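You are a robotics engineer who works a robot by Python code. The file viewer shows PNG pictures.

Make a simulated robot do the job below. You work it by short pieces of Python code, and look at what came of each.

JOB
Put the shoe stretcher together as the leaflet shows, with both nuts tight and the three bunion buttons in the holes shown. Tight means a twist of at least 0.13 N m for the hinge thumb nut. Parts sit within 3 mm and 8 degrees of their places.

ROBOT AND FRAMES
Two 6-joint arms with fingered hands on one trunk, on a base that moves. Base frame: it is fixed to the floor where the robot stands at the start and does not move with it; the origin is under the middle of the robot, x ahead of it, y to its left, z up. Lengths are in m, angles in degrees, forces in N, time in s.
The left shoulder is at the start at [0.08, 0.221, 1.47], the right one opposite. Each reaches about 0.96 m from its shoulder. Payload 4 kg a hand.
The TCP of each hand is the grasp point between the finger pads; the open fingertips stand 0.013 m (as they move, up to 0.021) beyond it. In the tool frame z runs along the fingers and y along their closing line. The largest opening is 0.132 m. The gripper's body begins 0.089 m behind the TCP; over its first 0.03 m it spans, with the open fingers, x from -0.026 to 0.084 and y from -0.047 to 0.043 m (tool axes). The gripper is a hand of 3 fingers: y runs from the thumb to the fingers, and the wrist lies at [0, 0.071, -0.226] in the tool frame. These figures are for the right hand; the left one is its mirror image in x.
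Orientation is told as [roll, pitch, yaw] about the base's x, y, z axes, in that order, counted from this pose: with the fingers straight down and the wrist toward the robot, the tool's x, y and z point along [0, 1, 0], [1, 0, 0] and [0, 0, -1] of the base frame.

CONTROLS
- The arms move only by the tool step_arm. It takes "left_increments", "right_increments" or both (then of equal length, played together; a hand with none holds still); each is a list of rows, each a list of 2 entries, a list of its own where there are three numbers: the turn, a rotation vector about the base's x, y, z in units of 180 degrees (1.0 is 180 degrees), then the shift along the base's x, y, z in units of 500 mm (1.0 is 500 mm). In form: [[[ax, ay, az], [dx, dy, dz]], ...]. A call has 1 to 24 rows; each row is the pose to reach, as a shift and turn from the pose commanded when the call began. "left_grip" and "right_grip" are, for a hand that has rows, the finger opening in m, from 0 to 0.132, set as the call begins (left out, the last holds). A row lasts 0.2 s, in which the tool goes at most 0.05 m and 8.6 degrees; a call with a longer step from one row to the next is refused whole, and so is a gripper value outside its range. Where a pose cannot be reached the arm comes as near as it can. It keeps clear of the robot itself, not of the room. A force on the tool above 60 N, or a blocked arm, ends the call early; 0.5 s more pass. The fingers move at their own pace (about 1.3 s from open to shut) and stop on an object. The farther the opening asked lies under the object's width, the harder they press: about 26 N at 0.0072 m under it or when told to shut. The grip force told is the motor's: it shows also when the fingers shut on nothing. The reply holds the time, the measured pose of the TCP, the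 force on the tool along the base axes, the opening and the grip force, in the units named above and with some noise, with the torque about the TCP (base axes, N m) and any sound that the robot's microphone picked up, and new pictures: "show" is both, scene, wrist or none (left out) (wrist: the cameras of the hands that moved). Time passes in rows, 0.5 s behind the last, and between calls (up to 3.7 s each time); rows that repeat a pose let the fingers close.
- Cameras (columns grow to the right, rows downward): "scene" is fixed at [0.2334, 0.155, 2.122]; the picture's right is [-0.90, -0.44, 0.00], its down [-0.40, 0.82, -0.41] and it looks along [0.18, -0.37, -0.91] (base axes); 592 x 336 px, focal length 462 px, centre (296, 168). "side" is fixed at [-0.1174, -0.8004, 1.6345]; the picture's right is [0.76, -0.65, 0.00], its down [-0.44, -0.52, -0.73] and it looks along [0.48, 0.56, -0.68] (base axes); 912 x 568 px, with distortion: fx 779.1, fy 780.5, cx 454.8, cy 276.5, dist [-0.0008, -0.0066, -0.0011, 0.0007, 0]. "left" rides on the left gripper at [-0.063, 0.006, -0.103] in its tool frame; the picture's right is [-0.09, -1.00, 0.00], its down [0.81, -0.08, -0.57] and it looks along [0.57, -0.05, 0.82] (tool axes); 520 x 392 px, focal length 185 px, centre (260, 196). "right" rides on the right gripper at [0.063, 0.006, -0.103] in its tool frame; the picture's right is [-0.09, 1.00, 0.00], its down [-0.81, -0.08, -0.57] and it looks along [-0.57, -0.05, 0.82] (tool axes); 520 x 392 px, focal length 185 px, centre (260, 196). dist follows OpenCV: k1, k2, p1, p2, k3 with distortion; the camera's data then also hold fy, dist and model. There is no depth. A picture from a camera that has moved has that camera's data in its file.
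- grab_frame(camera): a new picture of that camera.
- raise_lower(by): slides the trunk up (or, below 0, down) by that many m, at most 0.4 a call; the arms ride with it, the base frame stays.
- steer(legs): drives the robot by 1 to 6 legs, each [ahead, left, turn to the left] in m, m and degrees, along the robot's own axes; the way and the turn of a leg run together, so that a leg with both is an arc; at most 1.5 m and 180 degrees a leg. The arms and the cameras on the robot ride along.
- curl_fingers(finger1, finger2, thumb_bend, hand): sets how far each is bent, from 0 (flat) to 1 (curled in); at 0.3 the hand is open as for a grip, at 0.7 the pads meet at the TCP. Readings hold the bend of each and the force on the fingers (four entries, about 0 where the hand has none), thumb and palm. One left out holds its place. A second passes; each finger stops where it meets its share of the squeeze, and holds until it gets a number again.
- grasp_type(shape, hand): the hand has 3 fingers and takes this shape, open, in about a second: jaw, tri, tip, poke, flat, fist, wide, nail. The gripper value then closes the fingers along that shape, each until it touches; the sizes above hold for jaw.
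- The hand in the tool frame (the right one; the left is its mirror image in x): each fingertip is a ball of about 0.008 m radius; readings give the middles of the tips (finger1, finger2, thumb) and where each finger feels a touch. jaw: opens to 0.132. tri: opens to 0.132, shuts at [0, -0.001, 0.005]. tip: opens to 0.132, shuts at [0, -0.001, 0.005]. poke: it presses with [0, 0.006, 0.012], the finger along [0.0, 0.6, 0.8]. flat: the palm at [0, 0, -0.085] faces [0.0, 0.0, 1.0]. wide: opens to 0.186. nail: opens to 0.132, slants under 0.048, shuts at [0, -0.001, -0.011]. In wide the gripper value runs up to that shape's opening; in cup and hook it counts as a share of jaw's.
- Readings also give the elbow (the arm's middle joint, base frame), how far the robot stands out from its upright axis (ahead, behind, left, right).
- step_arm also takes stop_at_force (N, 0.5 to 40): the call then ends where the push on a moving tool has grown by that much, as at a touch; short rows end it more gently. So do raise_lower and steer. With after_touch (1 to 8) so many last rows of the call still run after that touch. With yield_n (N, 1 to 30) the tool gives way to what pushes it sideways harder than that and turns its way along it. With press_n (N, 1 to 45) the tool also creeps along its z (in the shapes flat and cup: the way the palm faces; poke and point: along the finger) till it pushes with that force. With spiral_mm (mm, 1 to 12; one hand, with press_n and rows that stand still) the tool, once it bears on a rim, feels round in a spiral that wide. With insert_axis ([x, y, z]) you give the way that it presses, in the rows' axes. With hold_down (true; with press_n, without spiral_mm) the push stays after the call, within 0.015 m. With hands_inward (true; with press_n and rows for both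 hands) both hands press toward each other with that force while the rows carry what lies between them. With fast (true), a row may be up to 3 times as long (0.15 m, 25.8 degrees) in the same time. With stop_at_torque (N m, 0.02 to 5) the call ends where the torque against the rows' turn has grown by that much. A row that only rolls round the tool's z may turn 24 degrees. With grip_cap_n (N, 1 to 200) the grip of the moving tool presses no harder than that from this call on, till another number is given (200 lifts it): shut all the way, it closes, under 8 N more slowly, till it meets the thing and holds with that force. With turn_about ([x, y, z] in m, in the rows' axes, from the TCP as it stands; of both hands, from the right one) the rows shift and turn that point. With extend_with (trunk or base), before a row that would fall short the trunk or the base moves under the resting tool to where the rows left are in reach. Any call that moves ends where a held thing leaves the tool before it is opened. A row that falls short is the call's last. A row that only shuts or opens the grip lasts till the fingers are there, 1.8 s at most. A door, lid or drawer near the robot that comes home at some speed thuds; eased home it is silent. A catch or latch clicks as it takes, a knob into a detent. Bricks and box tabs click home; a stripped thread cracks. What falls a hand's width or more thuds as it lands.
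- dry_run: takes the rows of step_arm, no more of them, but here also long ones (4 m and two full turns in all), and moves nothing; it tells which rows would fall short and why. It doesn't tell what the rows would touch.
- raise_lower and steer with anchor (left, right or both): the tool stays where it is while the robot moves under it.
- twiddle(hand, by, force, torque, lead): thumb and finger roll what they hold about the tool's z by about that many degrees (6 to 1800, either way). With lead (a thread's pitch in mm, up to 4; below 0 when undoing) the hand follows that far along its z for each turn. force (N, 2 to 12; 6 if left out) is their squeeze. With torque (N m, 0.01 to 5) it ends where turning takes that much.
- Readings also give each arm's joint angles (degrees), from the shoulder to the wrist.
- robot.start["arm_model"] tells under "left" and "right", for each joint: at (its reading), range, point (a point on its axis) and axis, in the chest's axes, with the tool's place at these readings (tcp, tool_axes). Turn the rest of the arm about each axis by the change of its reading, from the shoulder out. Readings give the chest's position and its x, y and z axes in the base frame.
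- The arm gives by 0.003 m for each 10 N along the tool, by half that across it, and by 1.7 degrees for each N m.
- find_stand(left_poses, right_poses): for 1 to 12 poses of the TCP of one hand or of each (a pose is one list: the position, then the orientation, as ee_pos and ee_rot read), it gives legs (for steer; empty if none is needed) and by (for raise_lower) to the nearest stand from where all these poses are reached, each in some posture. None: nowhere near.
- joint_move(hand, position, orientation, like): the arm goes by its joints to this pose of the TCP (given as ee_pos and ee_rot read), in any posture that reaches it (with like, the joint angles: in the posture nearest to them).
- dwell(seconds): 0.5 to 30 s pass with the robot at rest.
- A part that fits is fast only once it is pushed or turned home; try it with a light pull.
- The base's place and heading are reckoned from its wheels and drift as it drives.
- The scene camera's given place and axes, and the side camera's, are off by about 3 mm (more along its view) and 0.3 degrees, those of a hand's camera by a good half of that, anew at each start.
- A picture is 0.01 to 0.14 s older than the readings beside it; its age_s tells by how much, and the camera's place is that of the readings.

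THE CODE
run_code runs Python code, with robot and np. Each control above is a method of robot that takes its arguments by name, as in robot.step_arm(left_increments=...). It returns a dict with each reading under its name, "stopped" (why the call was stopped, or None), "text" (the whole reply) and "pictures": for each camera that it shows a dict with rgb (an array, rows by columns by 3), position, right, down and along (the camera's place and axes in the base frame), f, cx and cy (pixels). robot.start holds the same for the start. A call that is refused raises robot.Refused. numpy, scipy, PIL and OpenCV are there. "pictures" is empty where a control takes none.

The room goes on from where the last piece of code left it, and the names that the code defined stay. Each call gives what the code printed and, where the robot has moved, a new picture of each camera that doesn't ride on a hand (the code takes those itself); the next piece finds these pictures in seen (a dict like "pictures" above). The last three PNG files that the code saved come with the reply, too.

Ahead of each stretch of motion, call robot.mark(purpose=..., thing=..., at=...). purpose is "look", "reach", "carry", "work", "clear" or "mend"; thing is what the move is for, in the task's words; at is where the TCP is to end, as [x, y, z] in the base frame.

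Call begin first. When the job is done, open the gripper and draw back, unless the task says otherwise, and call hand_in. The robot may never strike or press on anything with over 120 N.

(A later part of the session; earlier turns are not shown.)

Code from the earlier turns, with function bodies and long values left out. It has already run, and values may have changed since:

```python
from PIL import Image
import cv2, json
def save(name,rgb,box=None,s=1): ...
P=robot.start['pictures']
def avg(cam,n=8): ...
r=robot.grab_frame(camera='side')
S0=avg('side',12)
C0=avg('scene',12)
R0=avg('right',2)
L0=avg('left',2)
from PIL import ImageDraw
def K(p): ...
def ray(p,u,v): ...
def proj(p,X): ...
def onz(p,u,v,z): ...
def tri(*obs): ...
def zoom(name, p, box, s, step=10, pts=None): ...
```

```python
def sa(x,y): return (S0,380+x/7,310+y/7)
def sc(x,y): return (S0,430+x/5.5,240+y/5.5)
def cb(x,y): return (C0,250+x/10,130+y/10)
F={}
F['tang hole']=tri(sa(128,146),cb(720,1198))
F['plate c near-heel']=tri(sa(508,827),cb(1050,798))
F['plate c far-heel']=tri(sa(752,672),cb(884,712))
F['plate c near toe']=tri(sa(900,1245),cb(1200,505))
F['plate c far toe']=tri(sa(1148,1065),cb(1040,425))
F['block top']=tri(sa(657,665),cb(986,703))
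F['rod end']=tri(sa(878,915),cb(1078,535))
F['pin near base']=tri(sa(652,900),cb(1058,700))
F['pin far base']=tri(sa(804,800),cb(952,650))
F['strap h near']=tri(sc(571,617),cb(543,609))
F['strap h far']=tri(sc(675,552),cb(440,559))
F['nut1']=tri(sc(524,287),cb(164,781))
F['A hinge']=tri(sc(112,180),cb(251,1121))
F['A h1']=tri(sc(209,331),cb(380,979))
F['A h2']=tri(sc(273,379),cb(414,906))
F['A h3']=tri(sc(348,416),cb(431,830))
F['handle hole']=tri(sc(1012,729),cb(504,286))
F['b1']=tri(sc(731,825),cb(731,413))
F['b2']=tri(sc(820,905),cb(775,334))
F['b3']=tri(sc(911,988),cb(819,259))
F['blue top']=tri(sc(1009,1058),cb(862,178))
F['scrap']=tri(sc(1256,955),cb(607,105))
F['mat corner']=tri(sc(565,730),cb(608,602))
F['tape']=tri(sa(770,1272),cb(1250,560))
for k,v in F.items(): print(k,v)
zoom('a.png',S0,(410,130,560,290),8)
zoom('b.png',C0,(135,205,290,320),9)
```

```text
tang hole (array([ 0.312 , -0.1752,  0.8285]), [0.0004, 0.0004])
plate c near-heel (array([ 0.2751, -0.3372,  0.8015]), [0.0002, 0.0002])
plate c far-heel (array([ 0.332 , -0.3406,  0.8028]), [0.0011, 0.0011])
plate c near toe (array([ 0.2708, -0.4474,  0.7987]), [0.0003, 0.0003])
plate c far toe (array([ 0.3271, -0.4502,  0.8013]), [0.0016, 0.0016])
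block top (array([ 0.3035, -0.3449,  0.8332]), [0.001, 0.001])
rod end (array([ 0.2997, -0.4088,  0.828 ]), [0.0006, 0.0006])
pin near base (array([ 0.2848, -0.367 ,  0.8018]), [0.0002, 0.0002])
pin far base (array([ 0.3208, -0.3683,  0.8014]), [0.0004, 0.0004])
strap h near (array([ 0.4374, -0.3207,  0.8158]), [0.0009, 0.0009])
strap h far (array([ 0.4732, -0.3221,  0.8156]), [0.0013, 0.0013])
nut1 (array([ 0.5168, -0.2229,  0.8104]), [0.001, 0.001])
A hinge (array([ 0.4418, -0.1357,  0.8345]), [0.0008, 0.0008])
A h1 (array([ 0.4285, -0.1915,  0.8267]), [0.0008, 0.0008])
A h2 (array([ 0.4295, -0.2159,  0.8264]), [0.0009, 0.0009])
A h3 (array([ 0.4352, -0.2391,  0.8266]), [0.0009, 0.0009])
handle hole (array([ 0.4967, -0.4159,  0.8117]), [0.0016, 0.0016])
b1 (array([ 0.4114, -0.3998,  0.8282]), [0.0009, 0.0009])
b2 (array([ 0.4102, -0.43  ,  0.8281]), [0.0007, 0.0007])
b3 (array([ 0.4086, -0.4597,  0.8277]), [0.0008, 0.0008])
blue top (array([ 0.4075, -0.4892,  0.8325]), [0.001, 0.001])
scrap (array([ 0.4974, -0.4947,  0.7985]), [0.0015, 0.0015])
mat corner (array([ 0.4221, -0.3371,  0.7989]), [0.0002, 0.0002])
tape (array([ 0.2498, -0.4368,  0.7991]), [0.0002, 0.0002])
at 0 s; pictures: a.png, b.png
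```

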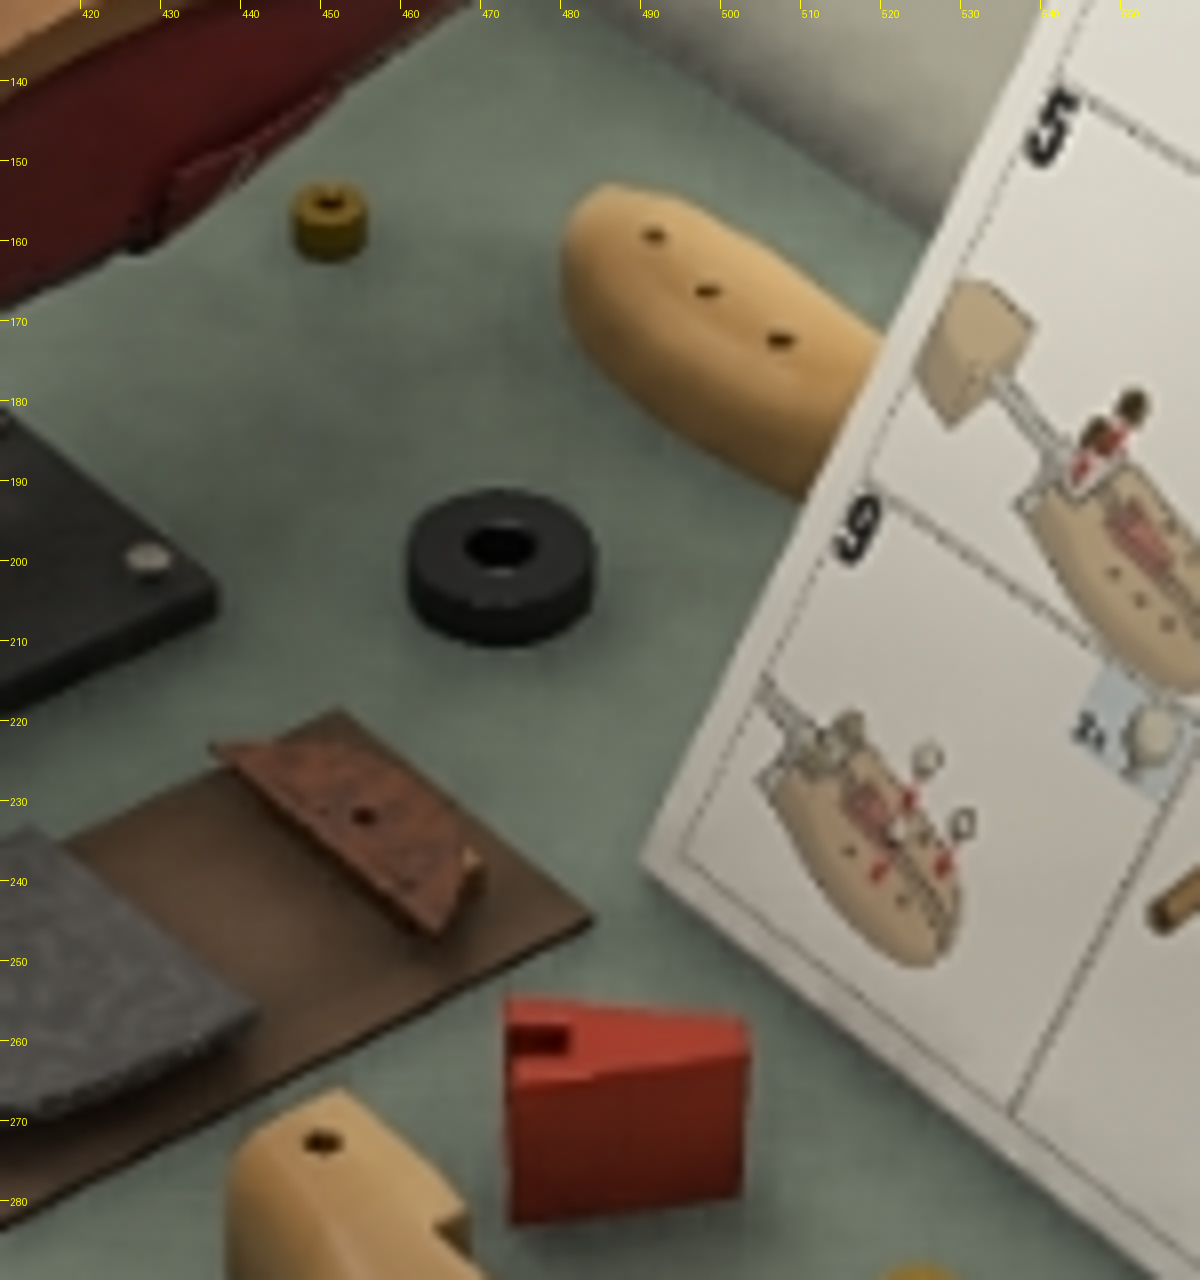

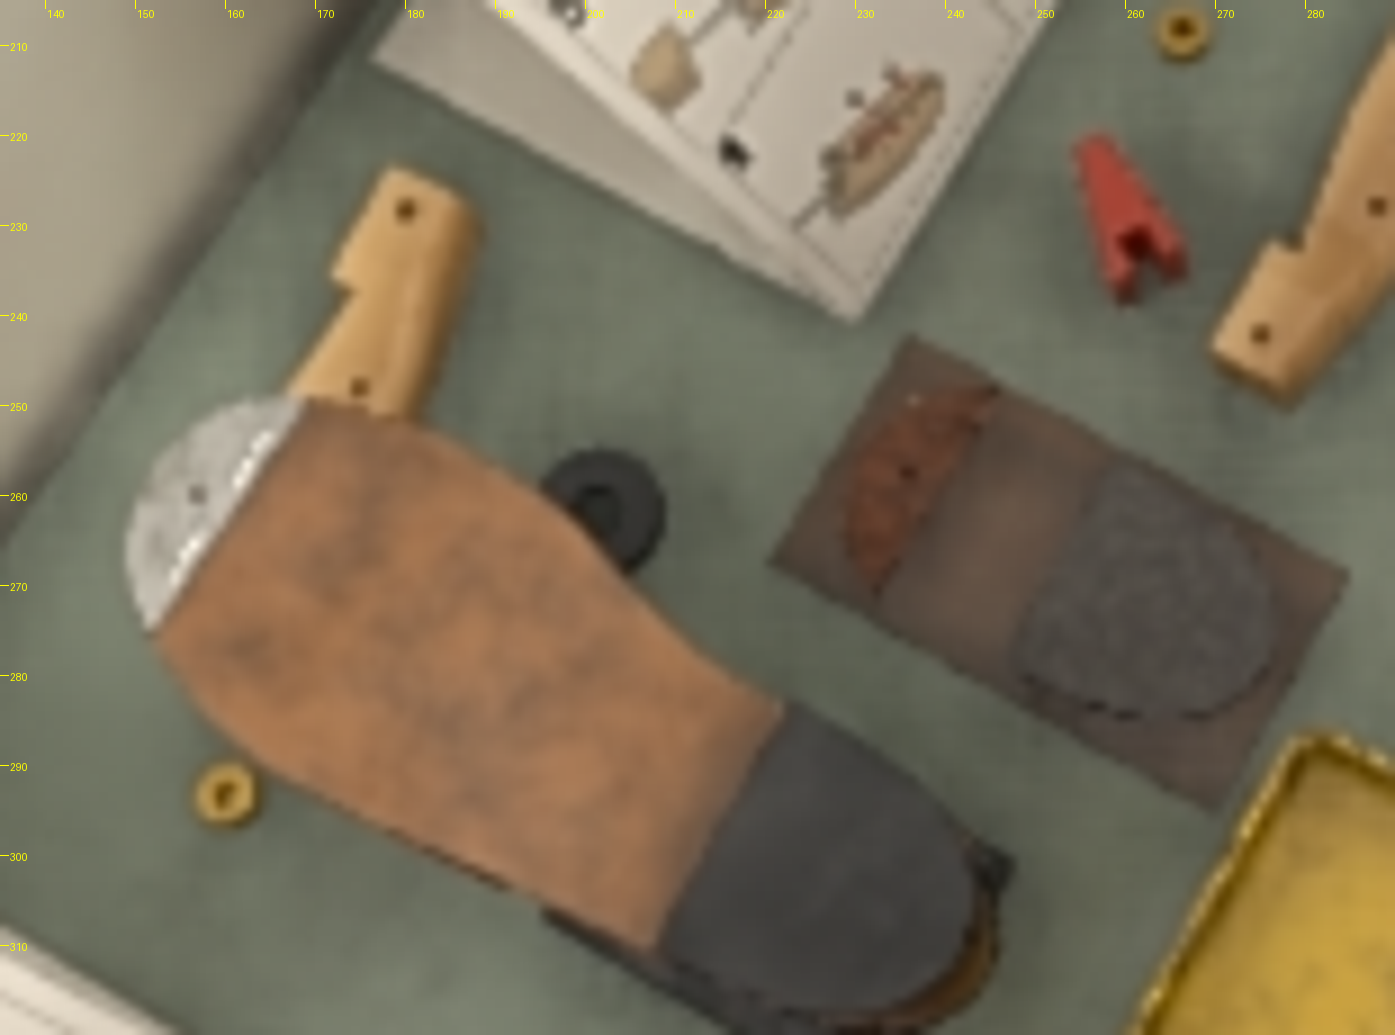

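```python
def sa2(x,y): return (S0,410+x/8,130+y/8)
def cb2(x,y): return (C0,135+x/9,205+y/9)
F['nut2']=tri(sa2(330,203),cb2(226,792))
F['ring']=tri(sa2(501,547),cb2(599,508))
F['B h1']=tri(sa2(780,341),cb2(360,387))
F['leaflet bl']=tri(sa2(640,868),cb2(855,322))
F['wedge tip']=tri(sa2(747,1037),cb2(1092,140))
F['wedge c1']=tri(sa2(503,998),cb2(1125,292))
F['wedge c2']=tri(sa2(514,1083),cb2(1186,268))
F['toe plate hole']=tri(sa2(364,816),cb2(908,472))
for k in list(F)[-8:]: print(k,F[k])
print('B hinge',onz(*cb2(406,209),0.8345))
for q in [(780,341),(708,291),(654,236)]: print('B h',onz(*sa2(*q),0.8267))
print('leaflet', tri((S0,817,200),(C0,252,63.5)), tri((S0,692,398),(C0,298.5,130)))
print('leaflet tl', onz(C0,165,183.5,1.03), 'back', onz(*cb2(372,60),0.8))
zoom('a.png',S0,(320,60,520,250),6)
zoom('b.png',C0,(50,200,330,336),5)
```

```text
nut2 (array([0.667 , 0.1277, 0.8116]), [0.0011, 0.0011])
ring (array([0.6083, 0.0015, 0.8136]), [0.0011, 0.0011])
B h1 (array([0.6921, 0.0031, 0.8282]), [0.0011, 0.0011])
leaflet bl (array([ 0.5675, -0.0886,  0.803 ]), [0.0009, 0.0009])
wedge tip (array([ 0.52  , -0.1685,  0.8377]), [0.0015, 0.0015])
wedge c1 (array([ 0.4888, -0.1296,  0.8384]), [0.0038, 0.0038])
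wedge c2 (array([ 0.4763, -0.1462,  0.8349]), [0.0044, 0.0044])
toe plate hole (array([ 0.5249, -0.0508,  0.8162]), [0.0007, 0.0007])
B hinge [ 0.7066975  -0.05165582  0.8345    ]
B h [0.69479762 0.00444618 0.8267    ]
B h [0.69572767 0.02891178 0.8267    ]
B h [0.70111258 0.05268403 0.8267    ]
leaflet (array([ 0.6973, -0.5142,  1.0635]), [0.0021, 0.0021]) (array([ 0.5485, -0.5096,  0.8038]), [0.0013, 0.0013])
leaflet tl [ 0.732589   -0.10464998  1.03      ] back [ 0.75710342 -0.0963988   0.8       ]
at 0 s; pictures: a.png, b.png
```

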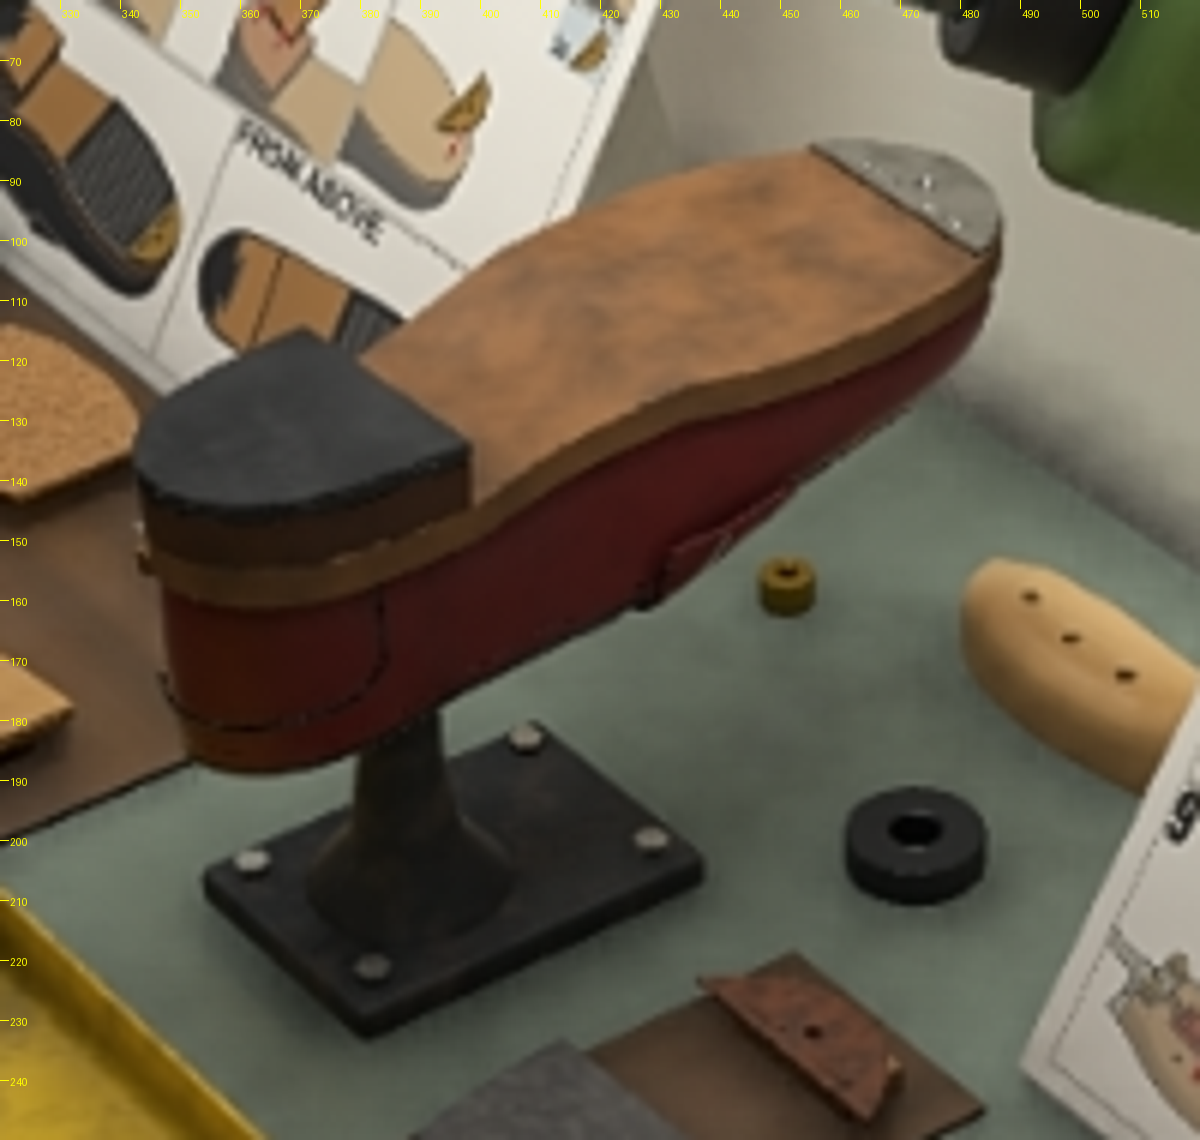

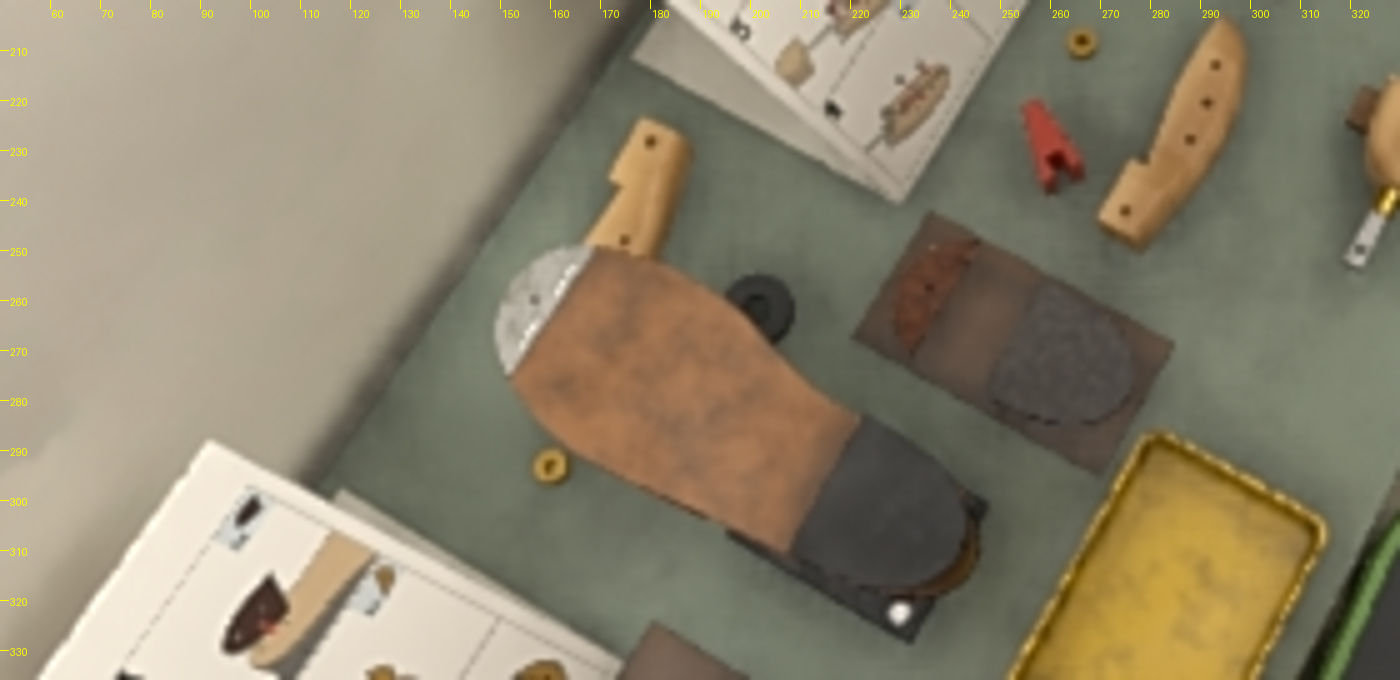

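```python
def sa3(x,y): return (S0,320+x/6,60+y/6)
def cb3(x,y): return (C0,50+x/5,200+y/5)
print('toeplate screw',tri(sa3(925,182),cb3(535,299)))
print('toeplate -y',tri(sa3(985,255),cb3(595,247)))
print('toeplate +y',tri(sa3(810,147),cb3(513,375)))
print('heel -y',tri(sa3(470,447),cb3(862,415)))
print('heel +y',tri(sa3(303,327),cb3(790,550)))
for q in [(495,335),(510,285),(550,252),(595,247),(660,255),(730,298),(800,375),(862,415),(965,520),(790,550),(700,512),(570,452),(535,420),(513,375)]:
    print(q,onz(*cb3(*q),0.962).round(3))
print('wall/table back',[onz(*cb3(*q),0.8).round(3) for q in [(305,480),(470,250),(640,10)]])
print('table front',[onz(S0,*q,0.8).round(3) for q in [(515,546),(383,398),(160,135)]],'end',onz(S0,788,338,0.8))
print('leaflet2',[onz(*cb3(*q),0.8).round(3) for q in [(340,490),(650,622)]],onz(*cb3(210,440),1.06))
print('tray',[onz(*cb3(*q),0.82).round(3) for q in [(1155,435),(1325,525)]])
print('leaflet tl',onz(C0,165,183.5,1.0635))
# orthophoto
def ortho(p,z,x0,x1,y0,y1,res=0.0005):
    xs=np.arange(x1,x0,-res); ys=np.arange(y1,y0,-res)
    X,Y=np.meshgrid(xs,ys,indexing='ij')
    uv=proj(p,np.stack([X.ravel(),Y.ravel(),np.full(X.size,z)],1)).reshape(X.shape+(2,)).astype(np.float32)-0.5
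    return cv2.remap(p['rgb'],uv[...,0],uv[...,1],cv2.INTER_CUBIC)
def osave(name,p,z,x0,x1,y0,y1,res=0.0005,step=0.02,pts=None):
    im=Image.fromarray(ortho(p,z,x0,x1,y0,y1,res)); d=ImageDraw.Draw(im)
    for x in np.arange(np.ceil(x0/step)*step,x1,step):
        v=(x1-x)/res; d.line([(0,v),(10,v)],fill=(255,255,0)); d.text((12,v-5),'%.3f'%x,fill=(255,255,0))
        for y in np.arange(np.ceil(y0/step)*step,y1,step):
            u=(y1-y)/res; d.point([(u,v),(u+1,v),(u-1,v),(u,v+1),(u,v-1)],fill=(0,255,255))
    for y in np.arange(np.ceil(y0/step)*step,y1,step):
        u=(y1-y)/res; d.line([(u,0),(u,10)],fill=(255,255,0)); d.text((u-14,12),'%.3f'%y,fill=(255,255,0))
    if pts is not None:
        for q in pts:
            u,v=(y1-q[1])/res,(x1-q[0])/res
            d.line([(u-5,v),(u+5,v)],fill=(255,0,255));d.line([(u,v-5),(u,v+5)],fill=(255,0,255))
    if name: im.save(name)
    return im
osave('a.png',C0,0.825,0.2,0.8,-0.55,0.2,0.0005,0.05)
osave('b.png',S0,0.825,0.2,0.8,-0.55,0.2,0.0005,0.05)
```

```text
toeplate screw (array([0.665 , 0.0655, 0.9739]), [0.0011, 0.0011])
toeplate -y (array([0.654 , 0.0292, 0.971 ]), [0.0018, 0.0018])
toeplate +y (array([0.6543, 0.1022, 0.9731]), [0.0011, 0.0011])
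heel -y (array([0.4891, 0.0438, 0.9719]), [0.0006, 0.0006])
heel +y (array([0.4877, 0.1147, 0.9753]), [0.0006, 0.0006])
(495, 335) [0.677 0.089 0.962]
(510, 285) [0.684 0.065 0.962]
(550, 252) [0.675 0.041 0.962]
(595, 247) [0.656 0.029 0.962]
(660, 255) [0.624 0.018 0.962]
(730, 298) [0.58  0.022 0.962]
(800, 375) [0.528 0.04  0.962]
(862, 415) [0.491 0.043 0.962]
(965, 520) [0.421 0.065 0.962]
(790, 550) [0.49  0.115 0.962]
(700, 512) [0.539 0.118 0.962]
(570, 452) [0.611 0.122 0.962]
(535, 420) [0.635 0.116 0.962]
(513, 375) [0.657 0.102 0.962]
wall/table back [array([0.789, 0.195, 0.8  ]), array([0.779, 0.045, 0.8  ]), array([ 0.769, -0.125,  0.8  ])]
table front [array([ 0.224, -0.508,  0.8  ]), array([ 0.237, -0.238,  0.8  ]), array([0.292, 0.564, 0.8  ])] end [ 0.74811001 -0.5320631   0.8       ]
leaflet2 [array([0.768, 0.191, 0.8  ]), array([0.575, 0.175, 0.8  ])] [0.72850167 0.1912545  1.06      ]
tray [array([ 0.371, -0.032,  0.82 ]), array([ 0.266, -0.03 ,  0.82 ])]
leaflet tl [ 0.71727505 -0.09668453  1.0635    ]
at 0 s; pictures: a.png, b.png
```

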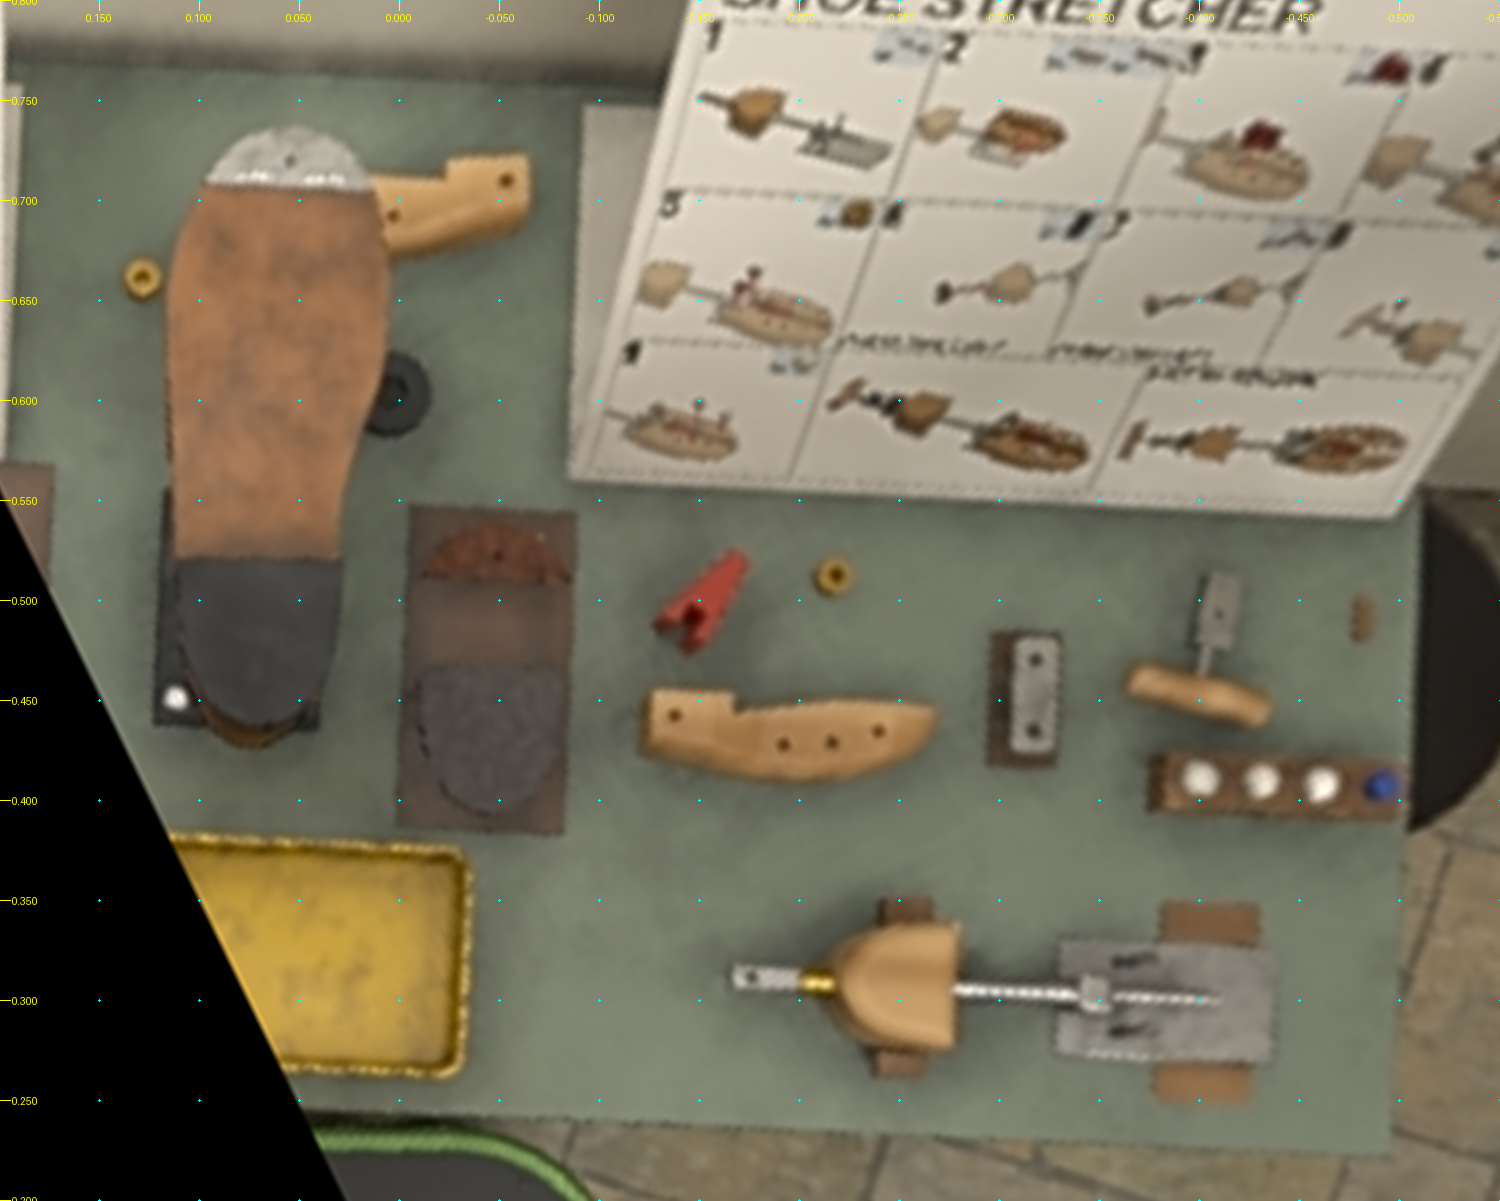

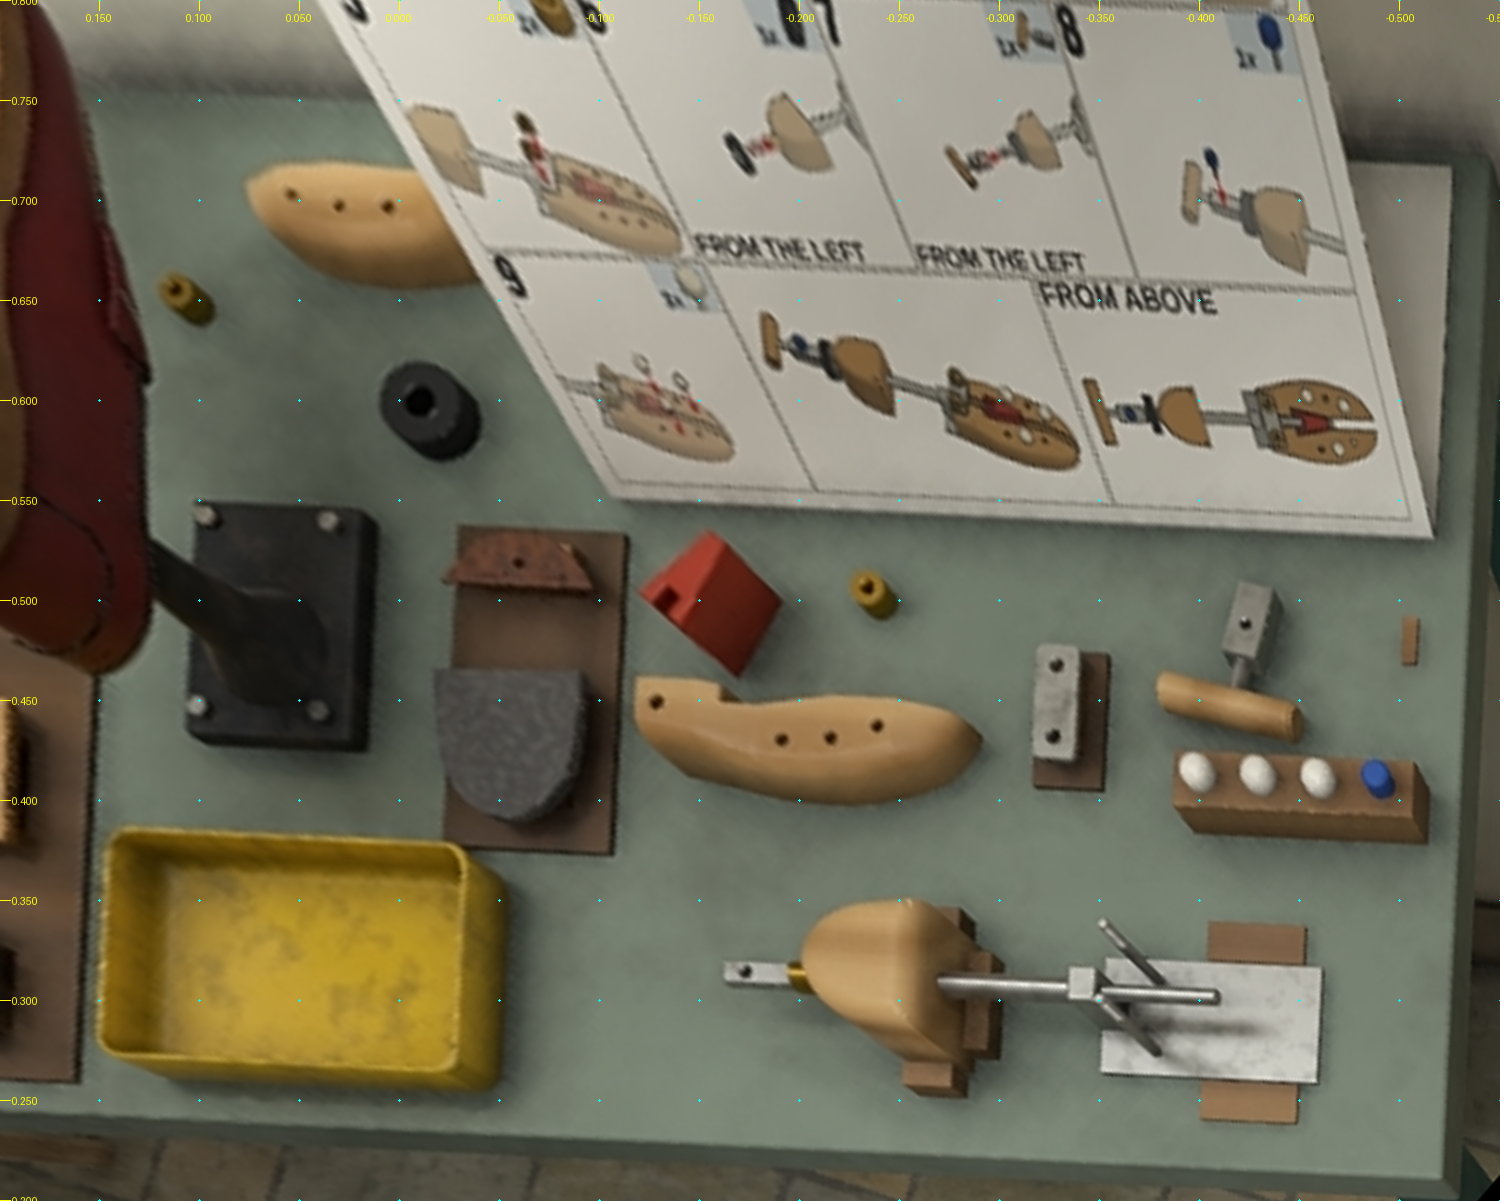

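```python
from scipy.spatial.transform import Rotation as Rot, Slerp
from scipy.optimize import least_squares
AM=robot.start['arm_model']
RB=np.array([[0,1,0],[1,0,0],[0,0,-1.]]).T
def Rrpy(r): return Rot.from_euler('xyz',r,degrees=True).as_matrix()@RB
def rpy(R): return Rot.from_matrix(R@RB.T).as_euler('xyz',degrees=True)
def rv(ax,deg): 
    ax=np.array(ax,float); return Rot.from_rotvec(ax/np.linalg.norm(ax)*np.radians(deg)).as_matrix()
last=robot.start
def chest(dz=0):
    return np.array(last['chest position'])+[0,0,dz], np.array(last['chest axes']).T
def rod(a,t):
    x,y,z=a;Kk=np.array([[0,-z,y],[z,0,-x],[-y,x,0]]);return np.eye(3)+np.sin(t)*Kk+(1-np.cos(t))*Kk@Kk
def fk(h,q,dz=0):
    m=AM[h];R=np.eye(3);t=np.zeros(3);pts=[]
    for i in range(7):
        p=np.array(m['point'][i]);a=np.array(m['axis'][i]);pts.append(R@p+t)
        if i==2: continue
        Ri=rod(a/np.linalg.norm(a),np.radians(q[i]-m['at'][i]))
        t=R@(p-Ri@p)+t;R=R@Ri
    c,C=chest(dz)
    return c+C@(R@np.array(m['tcp'])+t), C@R@np.array(m['tool_axes']).T, np.array([c+C@p for p in pts])
IDX=[0,1,3,4,5,6]
def ik(h,p,R,q0,dz=0):
    def f(x):
        q=np.zeros(7);q[IDX]=x;pp,RR,_=fk(h,q,dz)
        return np.r_[pp-p,0.2*Rot.from_matrix(RR@R.T).as_rotvec()]
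    s=least_squares(f,np.array(q0,float)[IDX],method='lm',xtol=1e-7,max_nfev=300)
    q=np.zeros(7);q[IDX]=s.x
    return q,np.linalg.norm(s.fun)
def margin(h,q):
    rg=np.array(AM[h]['range']);return min(min(q[i]-rg[i,0],rg[i,1]-q[i]) for i in IDX)
def allik(h,p,R,dz=0):
    out=[]
    for j5 in(-100,0,100):
      for j6 in(-60,60):
        for j7 in (-90,90):
            q,e=ik(h,np.array(p),R,[0,20,0,80,j5,j6,j7],dz);q=(q+180)%360-180
            if e<1e-3 and margin(h,q)>-15 and not any(np.abs(q-o).max()<2 for o in out): out.append(q)
    return out
print(fk('right',last['right_joint angles'])[:2])
for dz in (0,-0.12):
  for nm,p,r in [('A pick',[.43,-.19,.82],[0,0,180]),('A place',[.275,-.42,.82],[0,0,180]),('B pick',[.695,0,.82],[0,0,180]),('B place',[.325,-.42,.82],[0,0,0]),('90',[.3,-.37,.86],[0,0,90]),('-90',[.3,-.37,.86],[0,0,-90])]:
    print(dz,nm,[(q.round(0).tolist(),round(margin('right',q))) for q in allik('right',p,Rrpy(r),dz)])
zoom('a.png',S0,(760,110,912,420),4)
zoom('b.png',C0,(280,0,420,110),8)
```

```text
(array([ 0.52444802, -0.68263022,  1.0525954 ]), array([[ 5.23909843e-04,  1.00002017e+00,  1.53158513e-04],
       [ 9.99999528e-01, -6.22428494e-04,  8.77156119e-04],
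       [ 8.76688540e-04,  1.52672576e-04, -1.00002001e+00]]))
0 A pick [([-7.0, -15.0, 0.0, 102.0, -6.0, -48.0, -171.0], 1), ([-7.0, -15.0, 0.0, 102.0, 174.0, 48.0, 9.0], -10)]
0 A place [([58.0, -22.0, 0.0, 108.0, 36.0, -67.0, 113.0], 39), ([58.0, -22.0, 0.0, 108.0, -144.0, 67.0, -67.0], 20)]
0 B pick []
0 B place [([32.0, -1.0, 0.0, 89.0, -24.0, -121.0, -38.0], -6), ([32.0, -1.0, 0.0, 89.0, 156.0, 121.0, 142.0], -6)]
0 90 [([19.0, -23.0, 0.0, 115.0, -38.0, -80.0, -107.0], 32), ([19.0, -23.0, 0.0, 115.0, 142.0, 80.0, 73.0], 22)]
0 -90 [([45.0, -11.0, 0.0, 106.0, -148.0, 121.0, -124.0], -6), ([45.0, -11.0, 0.0, 106.0, 32.0, -121.0, 56.0], -6)]
-0.12 A pick [([-7.0, -14.0, 0.0, 122.0, -5.0, -68.0, -173.0], -1), ([-7.0, -14.0, 0.0, 122.0, 175.0, 68.0, 7.0], -11)]
-0.12 A place [([58.0, -22.0, 0.0, 128.0, 33.0, -83.0, 125.0], 19), ([58.0, -22.0, 0.0, 128.0, -147.0, 83.0, -55.0], 17)]
-0.12 B pick [([-22.0, 35.0, 0.0, 59.0, -17.0, -57.0, -153.0], 19), ([-22.0, 35.0, 0.0, 59.0, 163.0, 57.0, 27.0], 1)]
-0.12 B place []
-0.12 90 [([19.0, -20.0, 0.0, 134.0, -38.0, -96.0, -119.0], 13), ([19.0, -20.0, 0.0, 134.0, 142.0, 96.0, 61.0], 13)]
-0.12 -90 []
at 0 s; pictures: a.png, b.png
```

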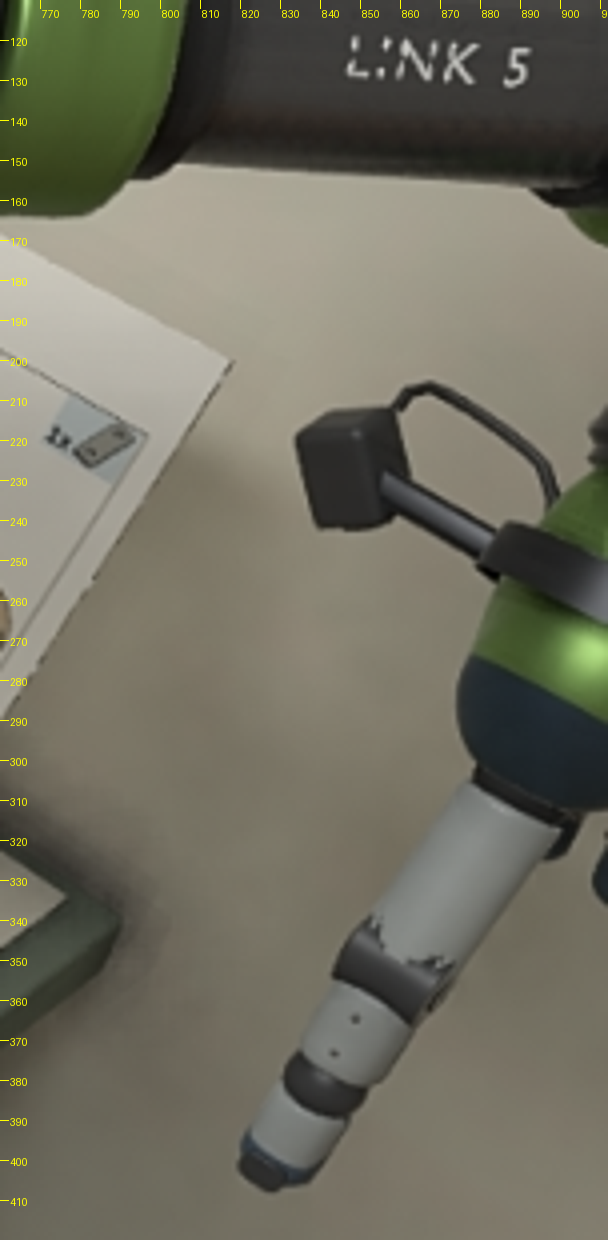

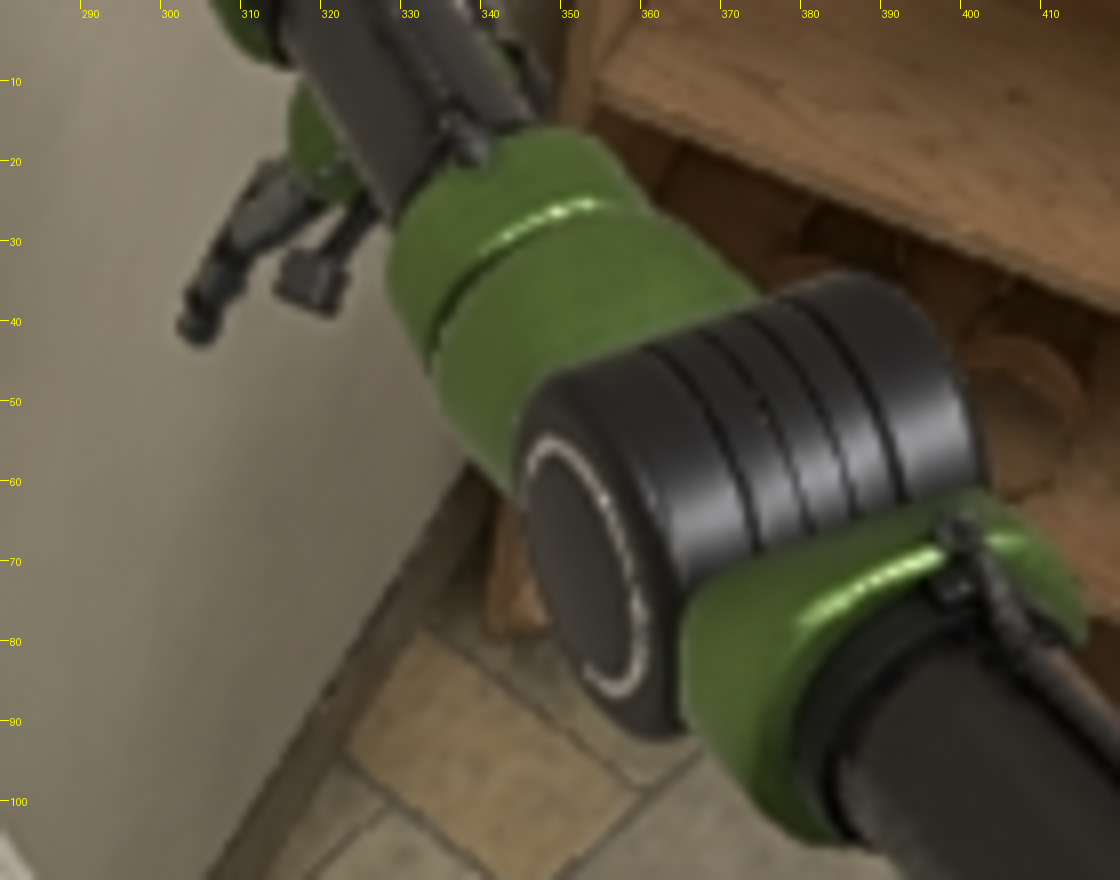

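```python
for dz in (0.06,0.115):
  for nm,p,r in [('A above',[.43,-.21,.90],[0,0,0]),('A pick',[.43,-.21,.82],[0,0,0]),('A over',[.275,-.44,.89],[0,0,0]),('A place',[.275,-.44,.82],[0,0,0]),('B over',[.325,-.42,.89],[0,0,0]),('B place',[.325,-.42,.82],[0,0,0])]:
    print(dz,nm,[(q.round(0).tolist(),round(margin('right',q))) for q in allik('right',p,Rrpy(r),dz) if q[5]<0])
print([robot.grab_frame(camera='right')['pictures']['right']['position'] for i in range(4)])
a=osave(None,C0,0.83,0.39,0.54,-0.30,-0.10,0.0002,0.01); b=osave(None,S0,0.83,0.39,0.54,-0.30,-0.10,0.0002,0.01)
Image.fromarray(np.vstack([np.array(a),np.array(b)])).save('a.png')
print('pin tops',onz(*sa(657,713),0.85),onz(*sa(814,617),0.85),onz(*sa(657,713),0.855),onz(*sa(814,617),0.855))
zoom('b.png',L0,(0,0,520,392),2.5,20)
```

```text
0.06 A above []
0.06 A pick [([-2.0, 9.0, 0.0, 66.0, 1.0, -116.0, 2.0], -1)]
0.06 A over [([39.0, -5.0, 0.0, 95.0, -28.0, -120.0, -47.0], -5)]
0.06 A place [([39.0, -3.0, 0.0, 81.0, -26.0, -109.0, -41.0], 6)]
0.06 B over [([32.0, -1.0, 0.0, 91.0, -24.0, -123.0, -39.0], -8)]
0.06 B place [([32.0, 1.0, 0.0, 76.0, -22.0, -112.0, -34.0], 3)]
0.115 A above [([-2.0, 8.0, 0.0, 72.0, 1.0, -121.0, 2.0], -6)]
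0.115 A pick [([-2.0, 15.0, 0.0, 49.0, 1.0, -103.0, 1.0], 12)]
0.115 A over [([39.0, -4.0, 0.0, 84.0, -26.0, -111.0, -42.0], 4)]
0.115 A place [([39.0, 1.0, 0.0, 67.0, -24.0, -100.0, -36.0], 15)]
0.115 B over [([32.0, 1.0, 0.0, 80.0, -22.0, -114.0, -35.0], 1)]
0.115 B place [([32.0, 6.0, 0.0, 61.0, -20.0, -101.0, -30.0], 14)]
[array([ 0.5348, -0.6201,  1.1537]), array([ 0.5348, -0.6201,  1.1537]), array([ 0.5348, -0.6201,  1.1537]), array([ 0.5348, -0.6201,  1.1537])]
pin tops [ 0.28854329 -0.36270351  0.85      ] [ 0.32439769 -0.36510716  0.85      ] [ 0.28595602 -0.36549317  0.855     ] [ 0.3215819  -0.36788149  0.855     ]
at 0 s; pictures: a.png, b.png
```

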